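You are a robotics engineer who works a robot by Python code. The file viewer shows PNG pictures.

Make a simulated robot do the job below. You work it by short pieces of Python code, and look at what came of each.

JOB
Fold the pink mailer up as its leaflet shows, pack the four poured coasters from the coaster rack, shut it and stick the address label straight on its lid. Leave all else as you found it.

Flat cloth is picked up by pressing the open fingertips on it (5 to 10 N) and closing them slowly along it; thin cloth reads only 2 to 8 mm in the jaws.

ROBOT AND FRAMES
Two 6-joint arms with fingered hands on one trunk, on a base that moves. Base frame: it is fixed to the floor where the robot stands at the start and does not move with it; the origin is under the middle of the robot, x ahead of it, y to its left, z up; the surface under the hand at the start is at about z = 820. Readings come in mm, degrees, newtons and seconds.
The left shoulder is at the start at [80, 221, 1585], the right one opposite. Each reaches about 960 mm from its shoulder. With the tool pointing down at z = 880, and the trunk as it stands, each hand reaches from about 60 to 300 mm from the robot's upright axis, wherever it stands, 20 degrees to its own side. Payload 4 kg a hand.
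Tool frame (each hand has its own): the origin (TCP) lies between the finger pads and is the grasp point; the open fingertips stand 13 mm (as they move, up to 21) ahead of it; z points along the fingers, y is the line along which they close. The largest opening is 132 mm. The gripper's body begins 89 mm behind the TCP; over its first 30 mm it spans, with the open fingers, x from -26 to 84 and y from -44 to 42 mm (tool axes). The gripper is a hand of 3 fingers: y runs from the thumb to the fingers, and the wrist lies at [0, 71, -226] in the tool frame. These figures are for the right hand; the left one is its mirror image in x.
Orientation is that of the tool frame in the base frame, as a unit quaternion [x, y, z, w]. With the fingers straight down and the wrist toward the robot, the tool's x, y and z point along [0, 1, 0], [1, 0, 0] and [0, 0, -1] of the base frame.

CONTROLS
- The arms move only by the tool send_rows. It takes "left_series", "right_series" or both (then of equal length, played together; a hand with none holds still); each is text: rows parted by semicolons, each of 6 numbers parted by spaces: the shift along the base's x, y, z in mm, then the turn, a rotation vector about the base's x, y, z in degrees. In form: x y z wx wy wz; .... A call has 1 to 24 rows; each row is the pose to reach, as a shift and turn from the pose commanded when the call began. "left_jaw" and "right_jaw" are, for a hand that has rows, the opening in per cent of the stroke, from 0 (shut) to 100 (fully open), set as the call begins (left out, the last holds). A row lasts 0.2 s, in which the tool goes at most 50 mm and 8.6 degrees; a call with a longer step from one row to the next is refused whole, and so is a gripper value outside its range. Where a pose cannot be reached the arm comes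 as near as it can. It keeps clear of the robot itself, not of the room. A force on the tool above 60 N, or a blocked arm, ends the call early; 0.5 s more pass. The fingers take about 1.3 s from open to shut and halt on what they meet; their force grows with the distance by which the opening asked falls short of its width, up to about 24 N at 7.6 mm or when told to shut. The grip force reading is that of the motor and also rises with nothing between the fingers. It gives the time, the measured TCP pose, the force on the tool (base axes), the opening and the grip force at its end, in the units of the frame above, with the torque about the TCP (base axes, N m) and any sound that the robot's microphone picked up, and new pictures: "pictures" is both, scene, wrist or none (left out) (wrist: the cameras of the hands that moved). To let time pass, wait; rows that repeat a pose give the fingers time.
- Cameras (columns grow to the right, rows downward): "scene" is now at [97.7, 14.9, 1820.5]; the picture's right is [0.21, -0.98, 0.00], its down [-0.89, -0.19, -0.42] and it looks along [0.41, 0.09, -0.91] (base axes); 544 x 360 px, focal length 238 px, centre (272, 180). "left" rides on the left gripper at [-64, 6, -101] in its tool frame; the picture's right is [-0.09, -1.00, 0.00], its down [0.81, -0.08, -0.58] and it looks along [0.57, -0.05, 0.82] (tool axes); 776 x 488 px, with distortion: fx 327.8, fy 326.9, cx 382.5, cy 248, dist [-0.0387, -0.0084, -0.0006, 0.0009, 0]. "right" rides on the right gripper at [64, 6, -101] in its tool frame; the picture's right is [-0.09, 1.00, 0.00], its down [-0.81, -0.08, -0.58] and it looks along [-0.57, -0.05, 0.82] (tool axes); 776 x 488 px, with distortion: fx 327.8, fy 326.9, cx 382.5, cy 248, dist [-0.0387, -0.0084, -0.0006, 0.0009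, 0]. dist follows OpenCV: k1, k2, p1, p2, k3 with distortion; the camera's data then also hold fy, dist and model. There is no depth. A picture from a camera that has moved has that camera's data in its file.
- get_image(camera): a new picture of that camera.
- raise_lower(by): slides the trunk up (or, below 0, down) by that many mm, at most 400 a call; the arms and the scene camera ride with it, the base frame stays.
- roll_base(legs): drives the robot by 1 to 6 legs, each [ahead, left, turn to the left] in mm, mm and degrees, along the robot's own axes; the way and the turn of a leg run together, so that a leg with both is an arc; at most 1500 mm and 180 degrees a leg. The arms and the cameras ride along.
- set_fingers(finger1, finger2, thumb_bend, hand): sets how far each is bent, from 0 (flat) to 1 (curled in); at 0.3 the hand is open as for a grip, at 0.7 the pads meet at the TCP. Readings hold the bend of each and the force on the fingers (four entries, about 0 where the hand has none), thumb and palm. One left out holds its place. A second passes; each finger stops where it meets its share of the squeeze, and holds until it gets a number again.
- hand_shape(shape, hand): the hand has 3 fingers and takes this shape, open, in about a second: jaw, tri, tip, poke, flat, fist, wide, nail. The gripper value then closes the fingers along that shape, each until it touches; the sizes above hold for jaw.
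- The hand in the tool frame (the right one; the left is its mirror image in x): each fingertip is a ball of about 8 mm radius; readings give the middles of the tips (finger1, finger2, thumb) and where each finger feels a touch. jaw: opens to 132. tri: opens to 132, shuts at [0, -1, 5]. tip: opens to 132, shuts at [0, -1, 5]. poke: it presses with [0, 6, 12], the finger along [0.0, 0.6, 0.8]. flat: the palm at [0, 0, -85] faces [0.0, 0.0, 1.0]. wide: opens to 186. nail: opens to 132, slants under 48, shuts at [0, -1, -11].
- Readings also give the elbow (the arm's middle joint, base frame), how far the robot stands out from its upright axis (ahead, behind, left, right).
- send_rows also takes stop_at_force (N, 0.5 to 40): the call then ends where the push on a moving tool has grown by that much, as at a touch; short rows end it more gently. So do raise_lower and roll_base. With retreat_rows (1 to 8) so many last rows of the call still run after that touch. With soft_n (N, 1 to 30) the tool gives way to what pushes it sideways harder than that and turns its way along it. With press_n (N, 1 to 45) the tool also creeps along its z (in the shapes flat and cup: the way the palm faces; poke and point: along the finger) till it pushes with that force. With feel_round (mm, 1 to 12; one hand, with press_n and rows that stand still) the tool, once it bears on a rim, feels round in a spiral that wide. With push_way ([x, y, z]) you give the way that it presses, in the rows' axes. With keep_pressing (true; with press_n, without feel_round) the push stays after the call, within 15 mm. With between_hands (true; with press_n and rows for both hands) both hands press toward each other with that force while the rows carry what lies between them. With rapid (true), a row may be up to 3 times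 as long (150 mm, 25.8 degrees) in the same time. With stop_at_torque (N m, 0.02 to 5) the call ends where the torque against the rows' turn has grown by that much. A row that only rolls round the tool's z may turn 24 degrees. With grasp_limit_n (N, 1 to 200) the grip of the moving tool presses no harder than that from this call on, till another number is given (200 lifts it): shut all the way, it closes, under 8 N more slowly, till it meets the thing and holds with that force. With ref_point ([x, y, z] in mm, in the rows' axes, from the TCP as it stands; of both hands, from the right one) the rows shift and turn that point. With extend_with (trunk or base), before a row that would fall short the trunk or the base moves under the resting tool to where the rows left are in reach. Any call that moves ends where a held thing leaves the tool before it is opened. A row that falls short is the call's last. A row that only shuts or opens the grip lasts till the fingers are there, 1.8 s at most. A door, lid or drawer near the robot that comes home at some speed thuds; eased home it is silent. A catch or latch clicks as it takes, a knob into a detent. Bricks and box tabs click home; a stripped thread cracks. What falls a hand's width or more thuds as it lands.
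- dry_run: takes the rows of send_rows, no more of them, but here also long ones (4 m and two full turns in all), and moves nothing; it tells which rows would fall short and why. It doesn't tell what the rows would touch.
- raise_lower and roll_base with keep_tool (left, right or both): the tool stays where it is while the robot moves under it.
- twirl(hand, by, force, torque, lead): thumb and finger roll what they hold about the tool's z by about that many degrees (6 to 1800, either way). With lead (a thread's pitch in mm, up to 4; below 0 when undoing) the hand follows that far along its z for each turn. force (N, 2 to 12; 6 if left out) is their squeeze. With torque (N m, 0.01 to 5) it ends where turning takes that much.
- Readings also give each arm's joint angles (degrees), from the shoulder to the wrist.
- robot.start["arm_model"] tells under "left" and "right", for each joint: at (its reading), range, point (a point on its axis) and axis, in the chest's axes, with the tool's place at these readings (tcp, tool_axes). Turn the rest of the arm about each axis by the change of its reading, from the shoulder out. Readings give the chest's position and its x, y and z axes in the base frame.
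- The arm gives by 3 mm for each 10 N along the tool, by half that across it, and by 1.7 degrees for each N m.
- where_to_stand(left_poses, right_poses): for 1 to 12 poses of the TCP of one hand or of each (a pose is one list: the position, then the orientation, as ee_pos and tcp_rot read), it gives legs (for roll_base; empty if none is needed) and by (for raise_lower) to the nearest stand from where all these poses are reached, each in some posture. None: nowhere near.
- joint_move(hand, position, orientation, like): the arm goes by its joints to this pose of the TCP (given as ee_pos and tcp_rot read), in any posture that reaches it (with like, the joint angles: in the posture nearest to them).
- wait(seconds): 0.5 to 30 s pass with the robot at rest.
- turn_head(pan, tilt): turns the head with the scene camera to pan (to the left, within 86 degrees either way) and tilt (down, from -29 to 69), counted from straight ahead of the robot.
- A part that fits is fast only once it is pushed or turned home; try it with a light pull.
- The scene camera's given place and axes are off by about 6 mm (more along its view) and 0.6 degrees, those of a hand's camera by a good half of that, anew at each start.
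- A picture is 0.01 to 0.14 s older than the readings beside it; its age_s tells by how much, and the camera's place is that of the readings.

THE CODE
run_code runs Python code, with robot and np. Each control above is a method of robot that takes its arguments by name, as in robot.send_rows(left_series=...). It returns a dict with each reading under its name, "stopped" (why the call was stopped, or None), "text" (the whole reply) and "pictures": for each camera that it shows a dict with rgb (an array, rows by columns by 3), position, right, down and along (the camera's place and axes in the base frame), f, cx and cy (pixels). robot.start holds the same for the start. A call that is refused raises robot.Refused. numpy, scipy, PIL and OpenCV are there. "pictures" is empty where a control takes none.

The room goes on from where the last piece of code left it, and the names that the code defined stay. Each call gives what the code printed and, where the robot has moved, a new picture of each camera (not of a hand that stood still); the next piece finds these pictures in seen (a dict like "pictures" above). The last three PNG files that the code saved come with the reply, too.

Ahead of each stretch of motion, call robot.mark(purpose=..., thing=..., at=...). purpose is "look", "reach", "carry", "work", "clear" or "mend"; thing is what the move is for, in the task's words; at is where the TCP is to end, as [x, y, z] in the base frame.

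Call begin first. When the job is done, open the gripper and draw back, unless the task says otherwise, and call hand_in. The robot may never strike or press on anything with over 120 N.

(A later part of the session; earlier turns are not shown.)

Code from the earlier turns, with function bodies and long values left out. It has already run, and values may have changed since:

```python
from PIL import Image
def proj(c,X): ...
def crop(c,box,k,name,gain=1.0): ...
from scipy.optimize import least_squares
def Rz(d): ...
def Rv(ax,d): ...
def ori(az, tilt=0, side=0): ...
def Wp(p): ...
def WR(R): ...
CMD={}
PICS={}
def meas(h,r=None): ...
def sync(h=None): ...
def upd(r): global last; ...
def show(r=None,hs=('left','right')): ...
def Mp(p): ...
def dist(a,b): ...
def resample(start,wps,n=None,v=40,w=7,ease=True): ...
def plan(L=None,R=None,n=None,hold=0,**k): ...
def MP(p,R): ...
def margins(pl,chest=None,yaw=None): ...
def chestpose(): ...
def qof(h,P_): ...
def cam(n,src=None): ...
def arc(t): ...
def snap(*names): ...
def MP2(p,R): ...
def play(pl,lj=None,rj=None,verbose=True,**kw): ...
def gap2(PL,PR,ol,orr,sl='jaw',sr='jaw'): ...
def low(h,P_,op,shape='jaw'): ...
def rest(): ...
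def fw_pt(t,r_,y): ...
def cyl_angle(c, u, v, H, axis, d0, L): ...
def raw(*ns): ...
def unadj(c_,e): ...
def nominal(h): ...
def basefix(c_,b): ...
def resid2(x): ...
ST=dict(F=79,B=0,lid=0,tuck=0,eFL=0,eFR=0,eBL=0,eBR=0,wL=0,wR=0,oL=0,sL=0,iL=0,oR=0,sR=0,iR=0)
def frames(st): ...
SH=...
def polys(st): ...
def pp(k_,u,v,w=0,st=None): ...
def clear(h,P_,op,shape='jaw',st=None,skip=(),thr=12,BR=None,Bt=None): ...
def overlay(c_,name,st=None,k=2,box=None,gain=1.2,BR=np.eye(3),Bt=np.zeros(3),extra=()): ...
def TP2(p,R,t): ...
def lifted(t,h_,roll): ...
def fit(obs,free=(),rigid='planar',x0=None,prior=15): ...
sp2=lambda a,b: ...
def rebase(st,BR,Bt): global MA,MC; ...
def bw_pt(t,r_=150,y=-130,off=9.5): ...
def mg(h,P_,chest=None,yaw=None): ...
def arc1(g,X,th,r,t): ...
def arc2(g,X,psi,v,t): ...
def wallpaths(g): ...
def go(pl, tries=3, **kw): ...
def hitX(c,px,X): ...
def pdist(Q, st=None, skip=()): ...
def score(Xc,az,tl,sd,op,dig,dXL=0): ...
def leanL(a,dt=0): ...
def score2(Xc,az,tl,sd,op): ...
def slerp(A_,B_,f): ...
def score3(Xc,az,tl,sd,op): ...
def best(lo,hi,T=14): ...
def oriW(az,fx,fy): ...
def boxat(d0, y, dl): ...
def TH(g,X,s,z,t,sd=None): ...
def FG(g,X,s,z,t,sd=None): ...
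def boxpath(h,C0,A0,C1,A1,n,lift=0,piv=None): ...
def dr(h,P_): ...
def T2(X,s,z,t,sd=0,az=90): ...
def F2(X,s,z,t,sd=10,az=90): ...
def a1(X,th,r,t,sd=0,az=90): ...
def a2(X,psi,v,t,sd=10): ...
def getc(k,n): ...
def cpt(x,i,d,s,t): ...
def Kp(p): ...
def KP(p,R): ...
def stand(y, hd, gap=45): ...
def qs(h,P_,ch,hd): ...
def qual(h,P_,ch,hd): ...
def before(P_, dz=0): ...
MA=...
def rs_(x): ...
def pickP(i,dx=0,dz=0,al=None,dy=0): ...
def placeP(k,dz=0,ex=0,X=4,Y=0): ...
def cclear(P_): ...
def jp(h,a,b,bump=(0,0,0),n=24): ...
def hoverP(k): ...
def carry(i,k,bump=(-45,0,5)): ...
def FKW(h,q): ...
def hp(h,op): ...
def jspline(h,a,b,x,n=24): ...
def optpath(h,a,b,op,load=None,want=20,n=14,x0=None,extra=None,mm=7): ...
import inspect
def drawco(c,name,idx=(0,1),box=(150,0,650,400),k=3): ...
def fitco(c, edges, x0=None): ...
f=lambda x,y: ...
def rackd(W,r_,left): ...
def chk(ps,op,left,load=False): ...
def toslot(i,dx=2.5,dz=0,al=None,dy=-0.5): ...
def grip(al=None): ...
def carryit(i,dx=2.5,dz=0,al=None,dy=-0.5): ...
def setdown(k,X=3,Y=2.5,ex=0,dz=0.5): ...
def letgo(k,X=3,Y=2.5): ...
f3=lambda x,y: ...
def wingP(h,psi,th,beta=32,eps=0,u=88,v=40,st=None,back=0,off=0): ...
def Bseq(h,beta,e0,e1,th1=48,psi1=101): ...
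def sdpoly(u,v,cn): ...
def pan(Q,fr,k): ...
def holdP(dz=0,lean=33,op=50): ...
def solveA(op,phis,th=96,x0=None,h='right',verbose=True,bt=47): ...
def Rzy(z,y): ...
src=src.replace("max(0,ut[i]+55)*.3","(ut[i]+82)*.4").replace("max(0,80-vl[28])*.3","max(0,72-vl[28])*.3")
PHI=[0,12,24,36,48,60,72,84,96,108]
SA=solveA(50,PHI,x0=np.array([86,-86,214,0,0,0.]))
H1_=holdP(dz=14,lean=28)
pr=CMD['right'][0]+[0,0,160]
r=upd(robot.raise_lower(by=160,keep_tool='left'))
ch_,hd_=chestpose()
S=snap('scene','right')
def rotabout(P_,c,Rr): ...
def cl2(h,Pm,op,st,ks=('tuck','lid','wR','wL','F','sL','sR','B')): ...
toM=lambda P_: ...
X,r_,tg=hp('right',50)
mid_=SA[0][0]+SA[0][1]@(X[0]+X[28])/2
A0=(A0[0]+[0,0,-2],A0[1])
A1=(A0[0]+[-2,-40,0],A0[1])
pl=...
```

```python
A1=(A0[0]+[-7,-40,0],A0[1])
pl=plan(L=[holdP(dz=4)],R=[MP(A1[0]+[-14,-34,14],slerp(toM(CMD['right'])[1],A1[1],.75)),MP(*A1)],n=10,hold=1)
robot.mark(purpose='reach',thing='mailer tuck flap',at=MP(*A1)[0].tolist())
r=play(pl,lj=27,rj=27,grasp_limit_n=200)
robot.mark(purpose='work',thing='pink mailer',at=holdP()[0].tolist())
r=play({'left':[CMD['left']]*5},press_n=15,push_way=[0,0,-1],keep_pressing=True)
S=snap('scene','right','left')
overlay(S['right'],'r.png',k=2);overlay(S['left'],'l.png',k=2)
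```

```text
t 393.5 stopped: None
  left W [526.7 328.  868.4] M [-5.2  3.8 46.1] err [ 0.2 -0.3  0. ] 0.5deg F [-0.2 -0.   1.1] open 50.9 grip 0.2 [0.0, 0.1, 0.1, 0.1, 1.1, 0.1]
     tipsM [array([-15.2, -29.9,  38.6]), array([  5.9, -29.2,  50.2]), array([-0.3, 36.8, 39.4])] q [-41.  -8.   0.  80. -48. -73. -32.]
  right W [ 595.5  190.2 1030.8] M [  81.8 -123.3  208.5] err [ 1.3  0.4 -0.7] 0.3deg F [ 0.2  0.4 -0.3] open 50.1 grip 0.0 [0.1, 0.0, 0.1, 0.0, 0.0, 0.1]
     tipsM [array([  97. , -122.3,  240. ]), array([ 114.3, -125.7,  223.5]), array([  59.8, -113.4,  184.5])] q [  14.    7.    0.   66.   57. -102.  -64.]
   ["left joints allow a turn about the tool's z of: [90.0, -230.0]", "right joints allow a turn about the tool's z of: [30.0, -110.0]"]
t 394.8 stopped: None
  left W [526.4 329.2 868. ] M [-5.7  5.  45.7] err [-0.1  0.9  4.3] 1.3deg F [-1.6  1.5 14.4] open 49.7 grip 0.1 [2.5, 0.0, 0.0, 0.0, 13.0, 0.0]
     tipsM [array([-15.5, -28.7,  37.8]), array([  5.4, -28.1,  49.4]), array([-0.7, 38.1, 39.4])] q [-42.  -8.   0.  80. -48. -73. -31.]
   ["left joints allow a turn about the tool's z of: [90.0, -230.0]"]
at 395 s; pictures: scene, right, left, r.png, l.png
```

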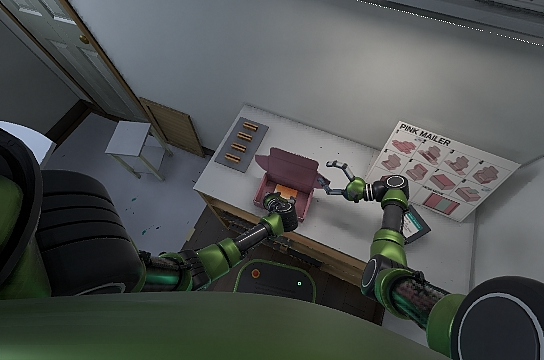

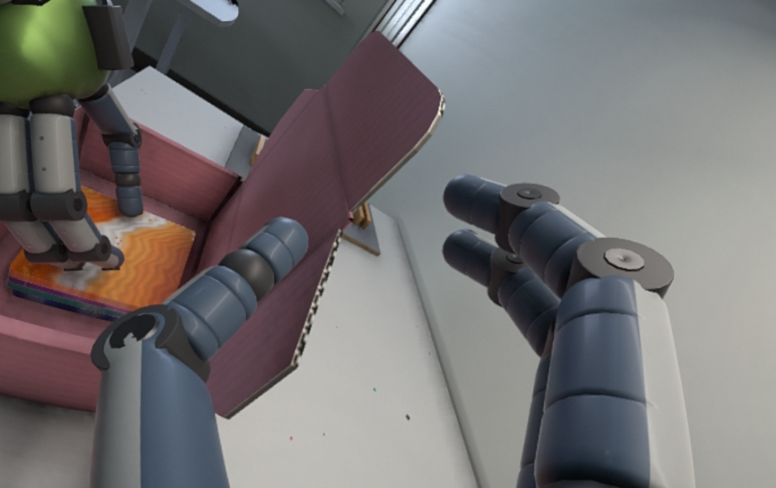

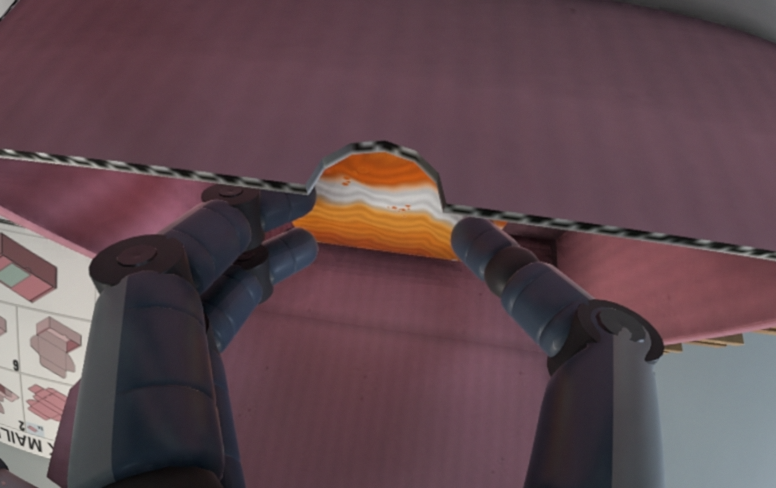

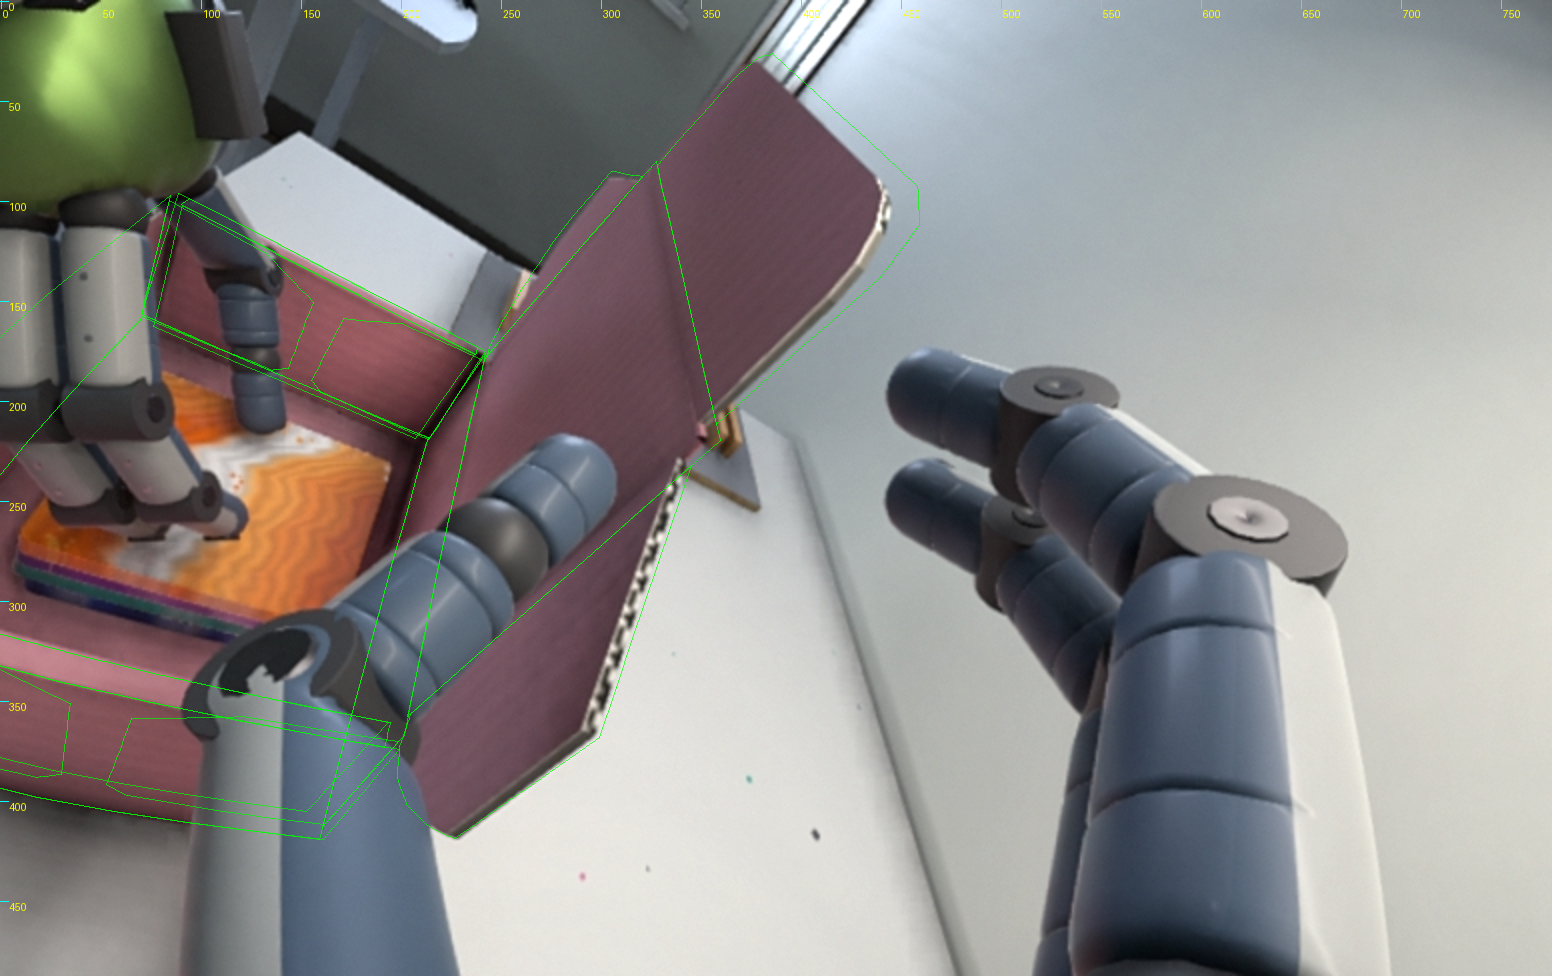

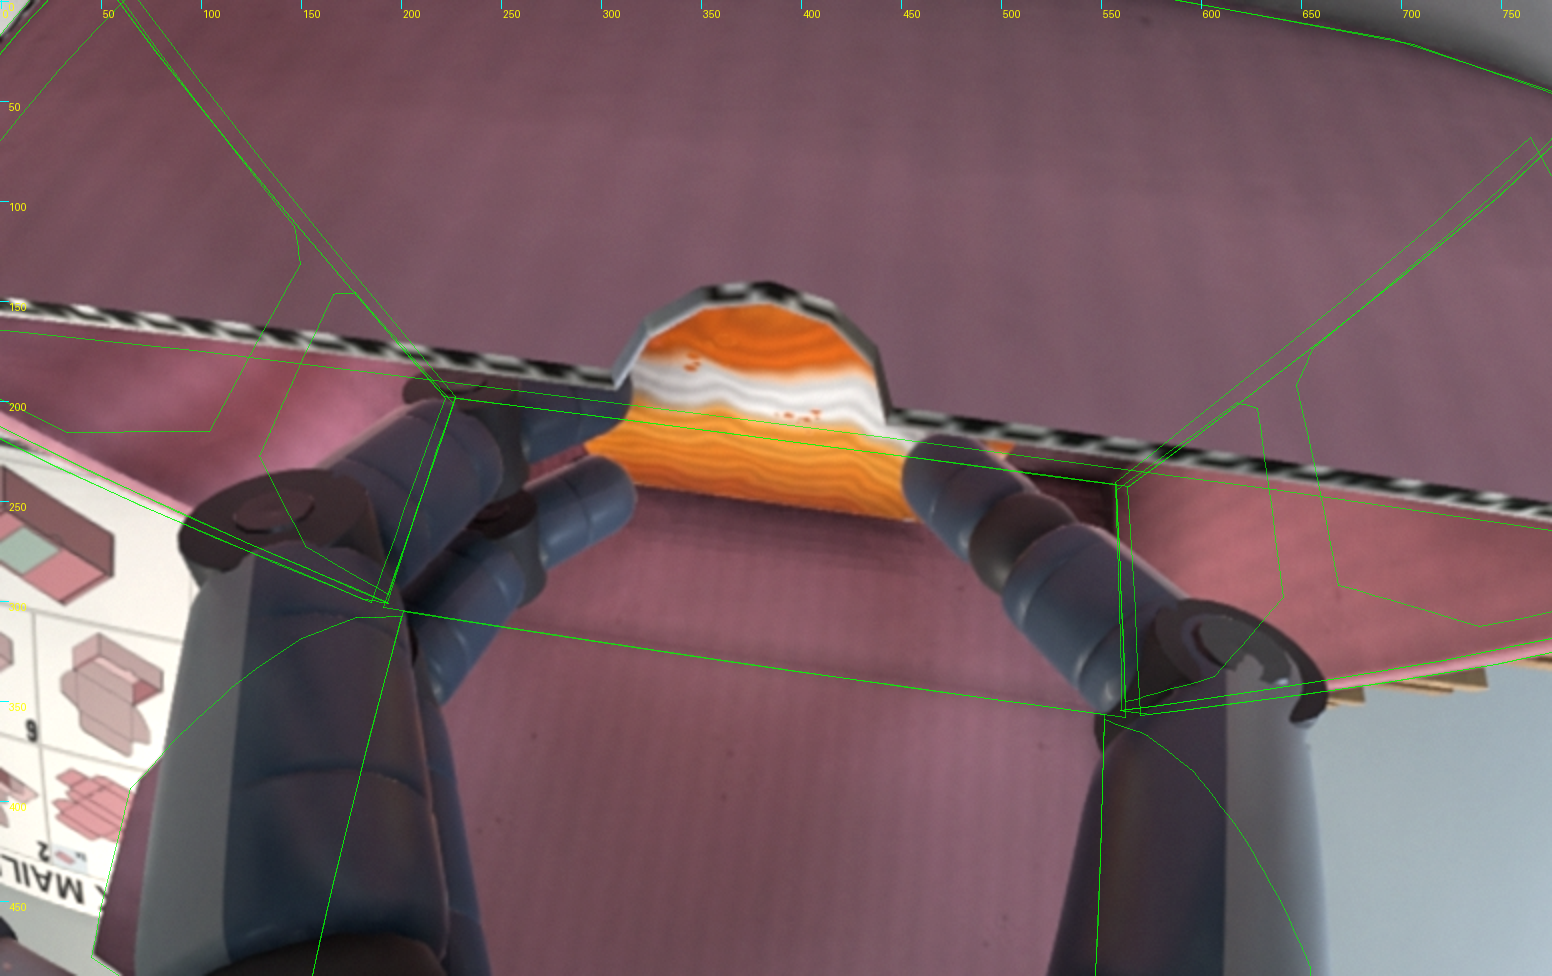

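```python
off=np.array([-1,3,-2.])
sh=lambda P_,d=(0,0,0):MP(P_[0]+off+np.array(d,float),P_[1])
SAw=[sh(p) for p in SA]
path=resample(CMD['right'],[sh(A0,(-1,-20,0)),sh(A0)],n=4,ease=False)+resample(sh(A0),[SAw[0]],n=2,ease=False)+resample(SAw[0],SAw[1:],n=17,ease=False,v=10,w=7)+[SAw[-1]]
robot.mark(purpose='work',thing='mailer tuck flap',at=SAw[-1][0].tolist())
r=play({'right':path},pictures='both');show(r,('left',))
PICS['A108']=(cam('right',r['pictures']),cam('scene',r['pictures']))
Image.fromarray(PICS['A108'][0]['rgb']).save('a.png')
```

```text
t 400.2 stopped: None
  right W [568.4 232.4 990.7] M [ 49.2 -85.2 168.4] err [-0.8  1.5  0.9] 0.2deg F [-0.6 -1.4  3.1] open 51.6 grip 0.1 [2.9, 0.4, 0.0, 0.1, 0.0, 0.0]
     tipsM [array([ 31.7, -77.2, 201.8]), array([ 49.5, -92. , 202.8]), array([ 62.3, -78.9, 138.2])] q [  -5.  -13.    0.   70.  103.  -29. -129.]
   ["right joints allow a turn about the tool's z of: [100.0, -10.0]"]
t 400.2 stopped: None
  left W [526.7 327.2 869.5] M [-5.1  3.  47.2] err [ 0.2 -1.1  5.8] 1.2deg F [-1.6 -0.1 15.8] open 50.2 grip 0.2 [1.8, 0.0, 0.0, 0.1, 13.7, 0.0]
     tipsM [array([-14.5, -31.1,  40.1]), array([  5.9, -30.1,  51.1]), array([-0.1, 36.1, 40.8])] q [-42.  -7.   0.  80. -48. -73. -31.]
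   ["right joints allow a turn about the tool's z of: [100.0, -10.0]"]
at 400 s; pictures: scene, right, a.png
```

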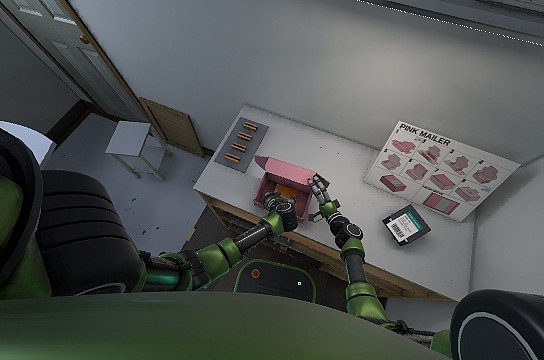

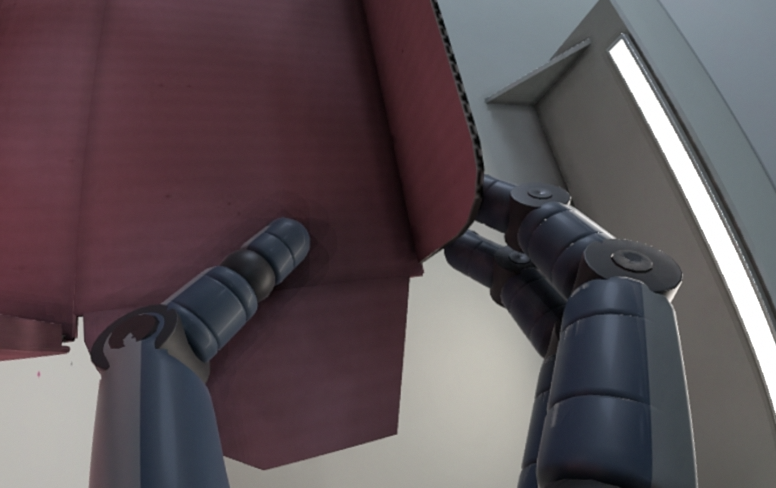

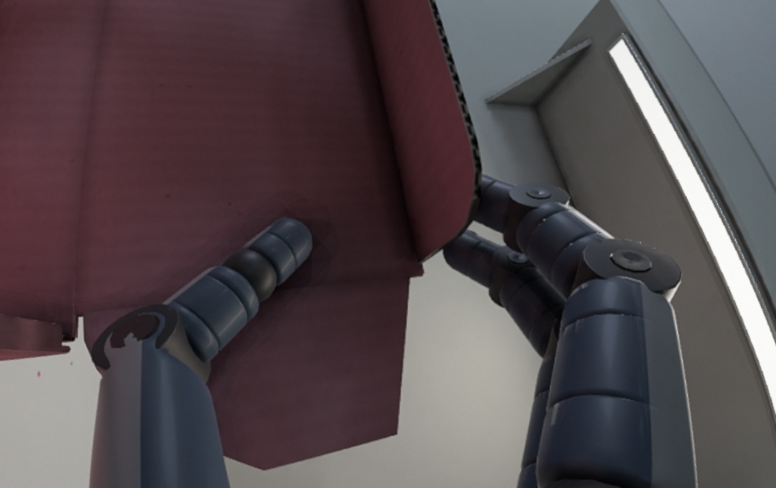

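```python
Aout=sh(SA[3],(-12,-44,2))
path=resample(CMD['right'],[sh(SA[7],(-1,0,1)),sh(SA[5],(-2,0,2)),sh(SA[4],(-3,-6,3)),sh(SA[3],(-6,-22,2)),Aout],n=11,v=12,w=7)
robot.mark(purpose='clear',thing='mailer tuck flap',at=Aout[0].tolist())
r=play({'right':path},pictures='both')
S=snap('scene','right')
overlay(S['right'],'r.png',st={'tuck':55},k=2);overlay(S['scene'],'s.png',st={'tuck':55},k=6,box=(220,100,400,260))
```

```text
t 403.9 stopped: None
  right W [ 575.2  190.2 1032.6] M [  61.7 -126.   210.3] err [2.1 2.7 0.2] 0.4deg F [-0.3 -0.2  0.2] open 50.4 grip 0.0 [0.0, 0.0, 0.1, 0.0, 0.0, 0.0]
     tipsM [array([  56.1, -121. ,  243.9]), array([  78. , -129.8,  241.1]), array([  59.1, -117.6,  177.2])] q [ 14.  -8.   0.  84.  57. -75. -85.]
   ["right joints allow a turn about the tool's z of: [80.0, -70.0]"]
at 404 s; pictures: scene, right, r.png, s.png
```

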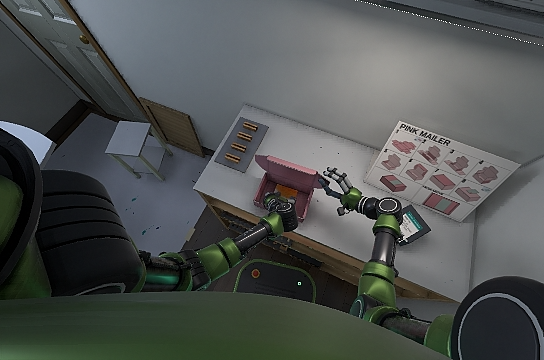

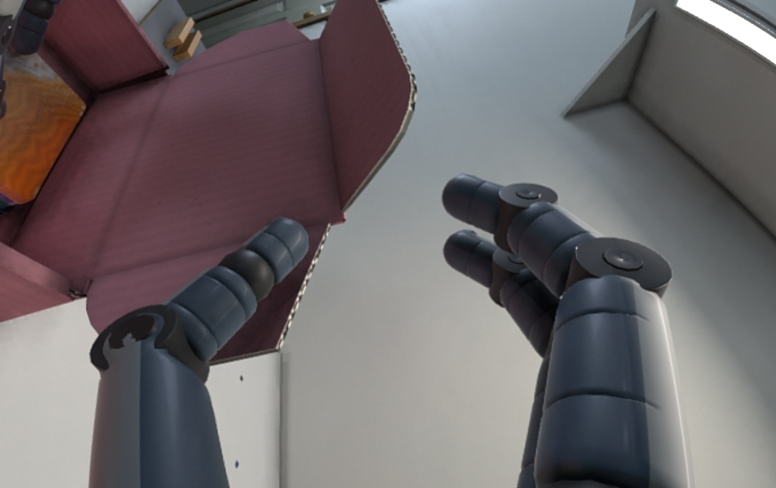

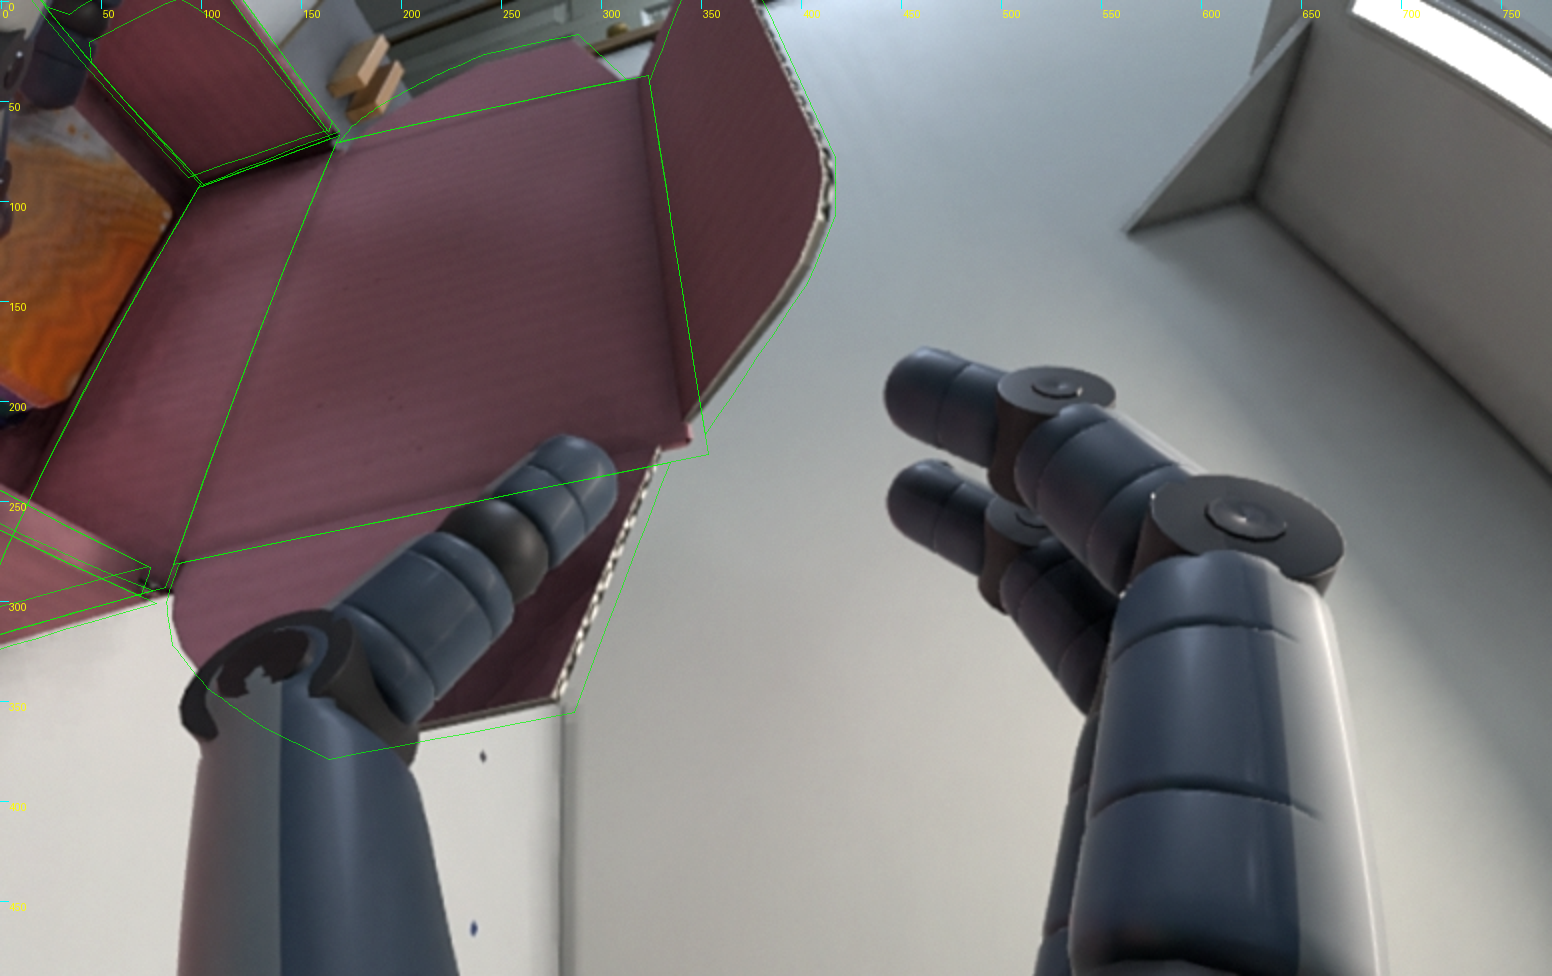

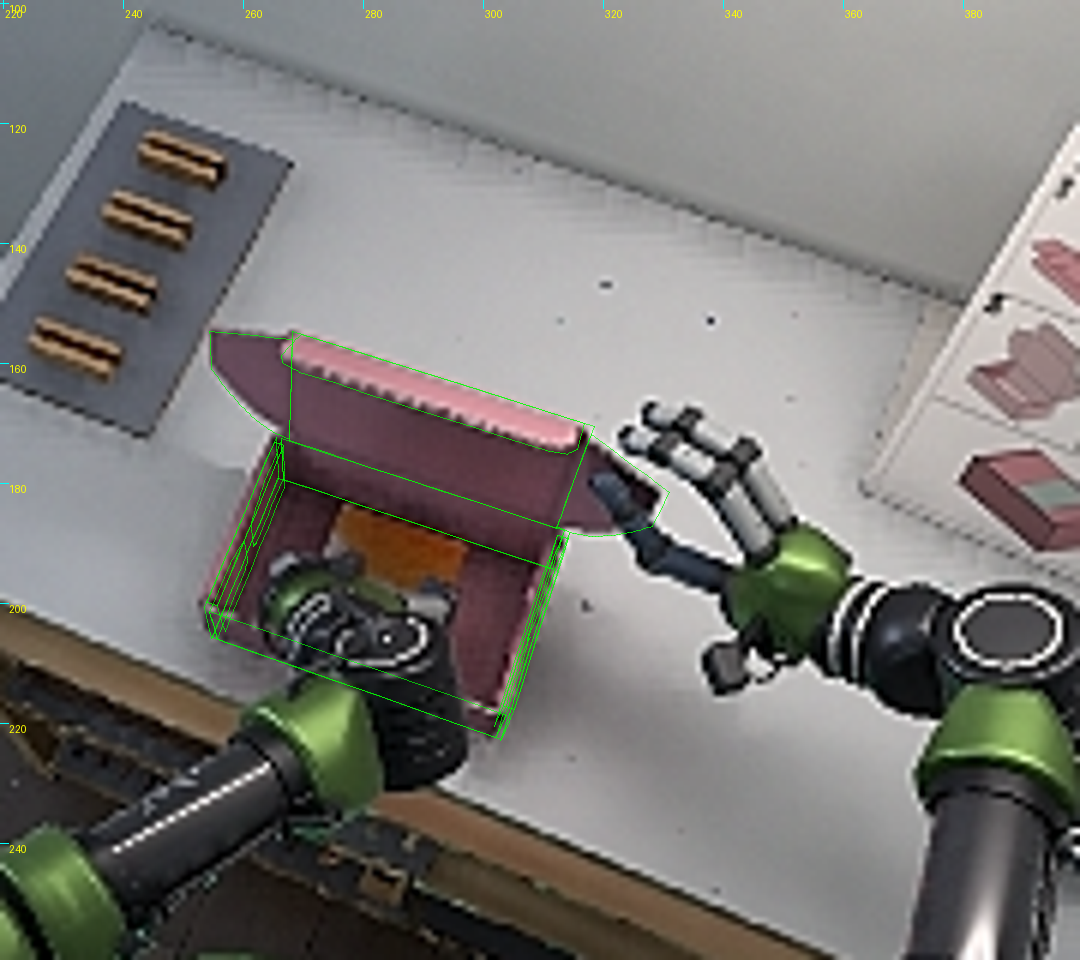

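```python
srcF=inspect.getsource(frames).replace("o+131*d","o+DM['Ll']*d").replace("o+99*g*Y","o+DM['hw']*g*Y").replace("o+69*d","o+DM['Hb']*d")
DM={'Ll':131.,'hw':99.,'Hb':69.};exec(srcF)
cN,cA,cS=S['right'],PICS['A108'][0],S['scene']
h2=lambda x,y:np.array([x/2-.5+.25,y/2-.5+.25]);s6=lambda x,y:np.array([220+x/6-.5,100+y/6-.5])
def OBSV(x):
    hw,Ll,ua,ub,vw,tw,th=x
    return [(cN,0,'lid',(-hw,Ll,1.3),h2(690,440)),(cN,0,'wR',(ua,0,1.3),h2(657,450)),(cN,0,'wR',(ub,vw,1.3),h2(553,700)),(cN,0,'lid',(hw,Ll,1.3),h2(642,76)),(cN,0,'wL',(ua,0,1.3),h2(620,79)),(cN,0,'wL',(ub,vw,1.3),h2(573,39)),(cN,0,'tuck',(-tw,0,0),h2(688,422)),
     (cN,0,'tuck',(-tw+15,th,0),h2(826,165)),(cN,0,'B',(hw+2,68,1.3),h2(338,146)),(cN,0,'B',(-hw-2,68,1.3),h2(160,583)),
     (cA,1,'lid',(-hw,Ll,1.3),np.array([423,274.])),(cA,1,'wR',(ua,0,1.3),np.array([409,277.])),(cA,1,'wR',(ub,vw,1.3),np.array([398,433.])),(cA,1,'wR',(58,vw,1.3),np.array([265,469.])),(cA,1,'tuck',(-tw,0,0),np.array([421,261.])),(cA,1,'B',(-hw-2,68,1.3),np.array([78,318.])),
     (cS,0,'wL',(ub,vw,0),s6(210,333)),(cS,0,'wR',(ub,vw,0),s6(661,493)),(cS,0,'lid',(-hw,Ll,0),s6(587,428)),(cS,0,'F',(-109,67,0),s6(498,712)),(cS,0,'F',(109,67,0),s6(201,603))]
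d0=np.array([99,131,122,102,58,93,63.])
def rs(x):
    DM.update(hw=x[3],Ll=x[4]);o=[]
    for c_,j,k,uv,px in OBSV(x[3:10]):
        st={**ST,'lid':x[10+j],'tuck':[x[12],105][j],'wR':x[13],'wL':x[14]};o_,a,d,n=frames(st)[k]
        o+=list((proj(c_,Wp(Rz(x[2])@(o_+a*uv[0]+d*uv[1]+n*uv[2])+[x[0],x[1],0]))-px)/(0.6 if c_['f']<300 else 1.5))
    return np.r_[o,(x[3:10]-d0)/3,(x[14])/6]
so=least_squares(rs,np.r_[0,0,0,d0,-5,-5,54,10,0],loss='soft_l1');print(so.x,np.abs(so.fun[:42]).reshape(-1,2).max(1))
```

```text
[  2.5   3.3  -0.7  97.8 127.4 119.5  99.1  58.5  91.   61.9  -4.6  -1.3  50.8   9.1  -0.7] [0.2 1.  1.6 0.6 0.5 0.4 0.1 0.1 0.5 8.  1.2 0.4 1.4 7.8 0.2 2.1 1.1 0.7 0.1 2.3 0.1]
at 404 s; pictures: none, as the robot has not moved
```

```python
rebase({'lid':-4.6,'tuck':51,'wR':9,'wL':-0.5},Rz(-0.7),np.array([2.5,3.3,0]))
DM.update(Ll=129.5,Hb=67.5,hw=98.)
SH['lid']=[(-98,0),(98,0),(98,129.5),(-98,129.5)];SH['B']=[(-105,0),(105,0),(105,67.5),(-105,67.5)]
SH['tuck']=[(-91.5,0),(91.5,0),(91.5,45),(87,57),(75,62),(-75,62),(-87,57),(-91.5,45)]
SH['wL']=SH['wR']=[(1.5,0),(4,12),(12,25),(26,38),(42,49),(58,58.5),(100,58.5),(120.5,0)]
FR=frames(ST);ch_,hd_=chestpose()
TH0=90-ST['lid']+1
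BP={'left':dict(beta=32,e0=36,e1=-7,p0=-.5),'right':dict(beta=32,e0=28,e1=-26,p0=9)}
UG,VG=83,36
def wP(h,t=0,th=None,out=0,psi1=101):
    b=BP[h];k='wR' if h=='right' else 'wL';ps=b['p0']+(psi1-b['p0'])*t;be=np.radians(b['beta'])
    return wingP(h,ps,TH0 if th is None else th,b['beta'],b['e0']+(b['e1']-b['e0'])*t,UG+out*np.cos(be),VG+out*np.sin(be))
for h in BP:
    print(h,[(o,cl2(h,toM(wP(h,out=o)),32,{}),int(qual(h,wP(h,out=o),ch_,hd_))) for o in (0,12,24,36,48)])
    print(cl2(h,toM(wP(h)),7,{}))
Lup=(meas('left')[0]+Rz(MA)@[-4,6,62],WR(ori(-88,0,33)))
print(cl2('left',toM(Lup),50,{}),qual('left',Lup,ch_,hd_))
PREW={h:wP(h,out=40) for h in BP}
print(qof('left',Lup),qof('left',PREW['left']),qof('right',CMD['right']),qof('right',PREW['right']))
```

```text
[534.3 326.4 822.3] -8.57173316663595
left [(0, {'wL': (9.4, 'f_dist')}, 7), (12, {'wL': (10.5, 'f_dist')}, 5), (24, {'wL': (11.2, 't_dist')}, 3), (36, {'wL': (11.2, 't_dist')}, 1), (48, {'wL': (13.3, 't_dist')}, 0)]
{'lid': (21.4, 'f_dist'), 'wL': (-0.1, 'f_dist')}
right [(0, {'wR': (12.1, 'f_dist')}, 17), (12, {'wR': (12.1, 'f_dist')}, 15), (24, {'wR': (13.0, 't_dist')}, 13), (36, {'wR': (13.0, 't_dist')}, 11), (48, {'wR': (16.2, 't_dist')}, 9)]
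{'lid': (21.0, 'f_dist'), 'wR': (1.1, 'f_dist')}
{} 26.301413899225594
[-44.2  -7.7   0.   90.  -49.9 -88.7 -35.9] [  12.4    9.8    0.    84.7   28.4 -113.8  -13.9] [ 14.1  -7.3   0.   83.3  57.1 -75.1 -84.9] [   0.7   -3.9    0.   101.9   35.8 -104.1   22.2]
at 404 s; pictures: none, as the robot has not moved
```

```python
def preW(h,du=6,dv=44,de=4):
    b=BP[h];return wingP(h,b['p0'],TH0,b['beta'],b['e0']+de,UG+du,VG+dv)
for h in BP: print(h,[(a,int(qual(h,preW(h,*a),ch_,hd_)),cl2(h,toM(preW(h,*a)),32,{})) for a in ((6,44,0),(6,44,6),(-5,44,6),(0,22,4))])
PREW={'left':preW('left',0,44,7),'right':preW('right',16,40,0)}
xl=optpath('left',Lup,PREW['left'],32,want=16,mm=5)
Ls=jspline('left',Lup,PREW['left'],xl,24)[0]
def mind(h,p,op):
    d=cl2(h,toM(p),op,{});return min([(v[0],k,v[1]) for k,v in d.items()]) if d else ''
print([mind('left',p,32) for p in Ls],[int(qual('left',p,ch_,hd_)) for p in Ls],max(dist(a,b)[1] for a,b in zip([Lup]+Ls[:-1],Ls)),max(dist(a,b)[0] for a,b in zip([Lup]+Ls[:-1],Ls)))
print(np.array([Mp(p[0]) for p in Ls[::3]]))
xr=optpath('right',CMD['right'],PREW['right'],40,want=10,mm=6)
Rs_=jspline('right',CMD['right'],PREW['right'],xr,24)[0]
print([mind('right',p,40) for p in Rs_],[int(qual('right',p,ch_,hd_)) for p in Rs_]);print(np.array([Mp(p[0]) for p in Rs_[::3]]))
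print([gap2(a,b,32,32)[0] for a,b in zip(Ls,Rs_)])
```

```text
left [((6, 44, 0), 4, {'wL': (15.5, 't_dist')}), ((6, 44, 6), 9, {'wL': (13.6, 't_dist')}), ((-5, 44, 6), 11, {'wL': (13.6, 't_dist')}), ((0, 22, 4), 9, {'wL': (9.4, 'f_dist')})]
right [((6, 44, 0), 12, {'wR': (17.9, 't_dist')}), ((6, 44, 6), 17, {'wR': (16.1, 't_dist')}), ((-5, 44, 6), 17, {'wR': (16.1, 't_dist')}), ((0, 22, 4), 19, {'wR': (11.3, 'f_dist')})]
['', '', '', '', '', '', '', '', '', '', '', (23.8, 'wL', 'f_dist'), (20.8, 'wL', 'f_dist'), (17.8, 'wL', 'f_dist'), (17.9, 'wL', 'f_dist'), (18.9, 'wL', 'f_dist'), (15.9, 'wL', 'f_dist'), (15.1, 'wL', 'f_dist'), (15.1, 'wL', 'f_dist'), (15.2, 'wL', 'f_dist'), (15.1, 'wL', 'f_dist'), (15.1, 'wL', 'f_dist'), (15.7, 'wL', 'f_dist'), (13.2, 'wL', 't_dist')] [25, 24, 24, 23, 22, 22, 21, 20, 19, 19, 18, 17, 16, 16, 15, 15, 14, 13, 13, 13, 12, 12, 11, 11] 4.96002373191685 13.689294788793287
[[ -9.6  11.7 110.9]
 [ -3.7  36.2 118.4]
 [  3.4  67.3 124.9]
 [ 11.6 105.2 130. ]
 [ 20.5 144.1 135. ]
 [ 31.3 175.1 140.5]
 [ 45.6 190.  146. ]
 [ 62.9 187.3 150.7]]
[(9.5, 'wR', 't_dist'), (9.7, 'wR', 't_dist'), (10.0, 'wR', 't_dist'), (10.2, 'wR', 't_dist'), (10.6, 'wR', 't_dist'), (11.0, 'wR', 't_dist'), (11.4, 'wR', 't_dist'), (11.9, 'wR', 't_dist'), (12.4, 'wR', 't_dist'), (12.9, 'wR', 't_dist'), (13.4, 'wR', 't_dist'), (13.8, 'wR', 't_dist'), (14.3, 'wR', 't_dist'), (14.6, 'wR', 't_dist'), (14.9, 'wR', 't_dist'), (15.1, 'wR', 't_dist'), (15.4, 'wR', 't_dist'), (15.6, 'wR', 't_dist'), (15.9, 'wR', 't_dist'), (16.2, 'wR', 't_dist'), (16.5, 'wR', 't_dist'), (17.0, 'wR', 't_dist'), (17.7, 'wR', 't_dist'), (18.6, 'wR', 't_dist')] [12, 12, 11, 11, 11, 11, 11, 11, 11, 11, 11, 12, 12, 13, 13, 14, 14, 15, 15, 16, 15, 14, 12, 11]
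[[  59.6 -133.4  208.4]
 [  61.1 -139.7  202.8]
 [  62.  -146.2  197.4]
 [  62.6 -152.2  192.7]
 [  63.2 -157.5  188.3]
 [  64.  -162.5  183.7]
 [  65.  -167.2  178.8]
 [  65.3 -171.7  174.1]]
[103, 108, 115, 124, 134, 144, 156, 170, 185, 202, 220, 237, 252, 264, 274, 282, 288, 293, 296, 297, 297, 295, 293, 291]
at 404 s; pictures: none, as the robot has not moved
```

```python
robot.mark(purpose='reach',thing='mailer lid wings',at=PREW['left'][0].tolist())
sync('left');p,R=CMD['left']
r=play({'left':[(p+[0,0,10],R),(p+Rz(MA)@[-1,0,26],R),(p+Rz(MA)@[-2,2,46],R),Lup]})
sync('left')
Ls=jspline('left',CMD['left'],PREW['left'],xl,18)[0];Rs_=jspline('right',CMD['right'],PREW['right'],xr,18)[0]
r=play({'left':Ls+[Ls[-1]],'right':Rs_+[Rs_[-1]]},lj=17,rj=18,pictures='both')
for n_ in ('left','right'): overlay(cam(n_,r['pictures']),n_+'.png',k=2)
```

```text
t 405.3 stopped: None
  left W [523.3 334.3 923.8] M [-12.    6.1 101.5] err [-0.2  2.3 -7.2] 0.9deg F [0.2 0.  0. ] open 49.4 grip 0.1 [0.1, 0.0, 0.0, 0.0, 0.0, 0.1]
     tipsM [array([-18.7, -27.4,  90.7]), array([  2.5, -25.8, 102.6]), array([-10.4,  41.5,  96.6])] q [-45.  -8.   0.  90. -49. -88. -35.]
   ["left joints allow a turn about the tool's z of: [110.0, -230.0]"]
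t 409.7 stopped: None
  left W [637.  494.4 976.7] M [ 76.5 181.4 154.4] err [2.1 1.3 0.3] 0.3deg F [1.  0.2 0.6] open 33.4 grip 0.0 [0.0, 0.0, 0.0, 0.0, 0.0, 0.0]
     tipsM [array([ 99. , 177.4, 169.2]), array([ 97.9, 198.6, 156.4]), array([ 59.3, 171.3, 139. ])] q [  16.    6.    0.   83.   29. -104.  -20.]
  right W [572.7 147.5 993.6] M [  64.7 -171.2  171.3] err [ 0.8  3.5 -0.5] 0.3deg F [-0.3  0.1 -0.6] open 33.0 grip 0.1 [0.0, 0.0, 0.1, 0.0, 0.0, 0.0]
     tipsM [array([  89.5, -168.2,  181.3]), array([  86. , -188.9,  169.7]), array([  43.3, -159.3,  159.9])] q [   3.   -6.    0.  101.   35. -103.   18.]
   ["left joints allow a turn about the tool's z of: [140.0, -190.0]", "right joints allow a turn about the tool's z of: [140.0, -190.0]"]
at 410 s; pictures: scene, right, left, left.png, right.png
```

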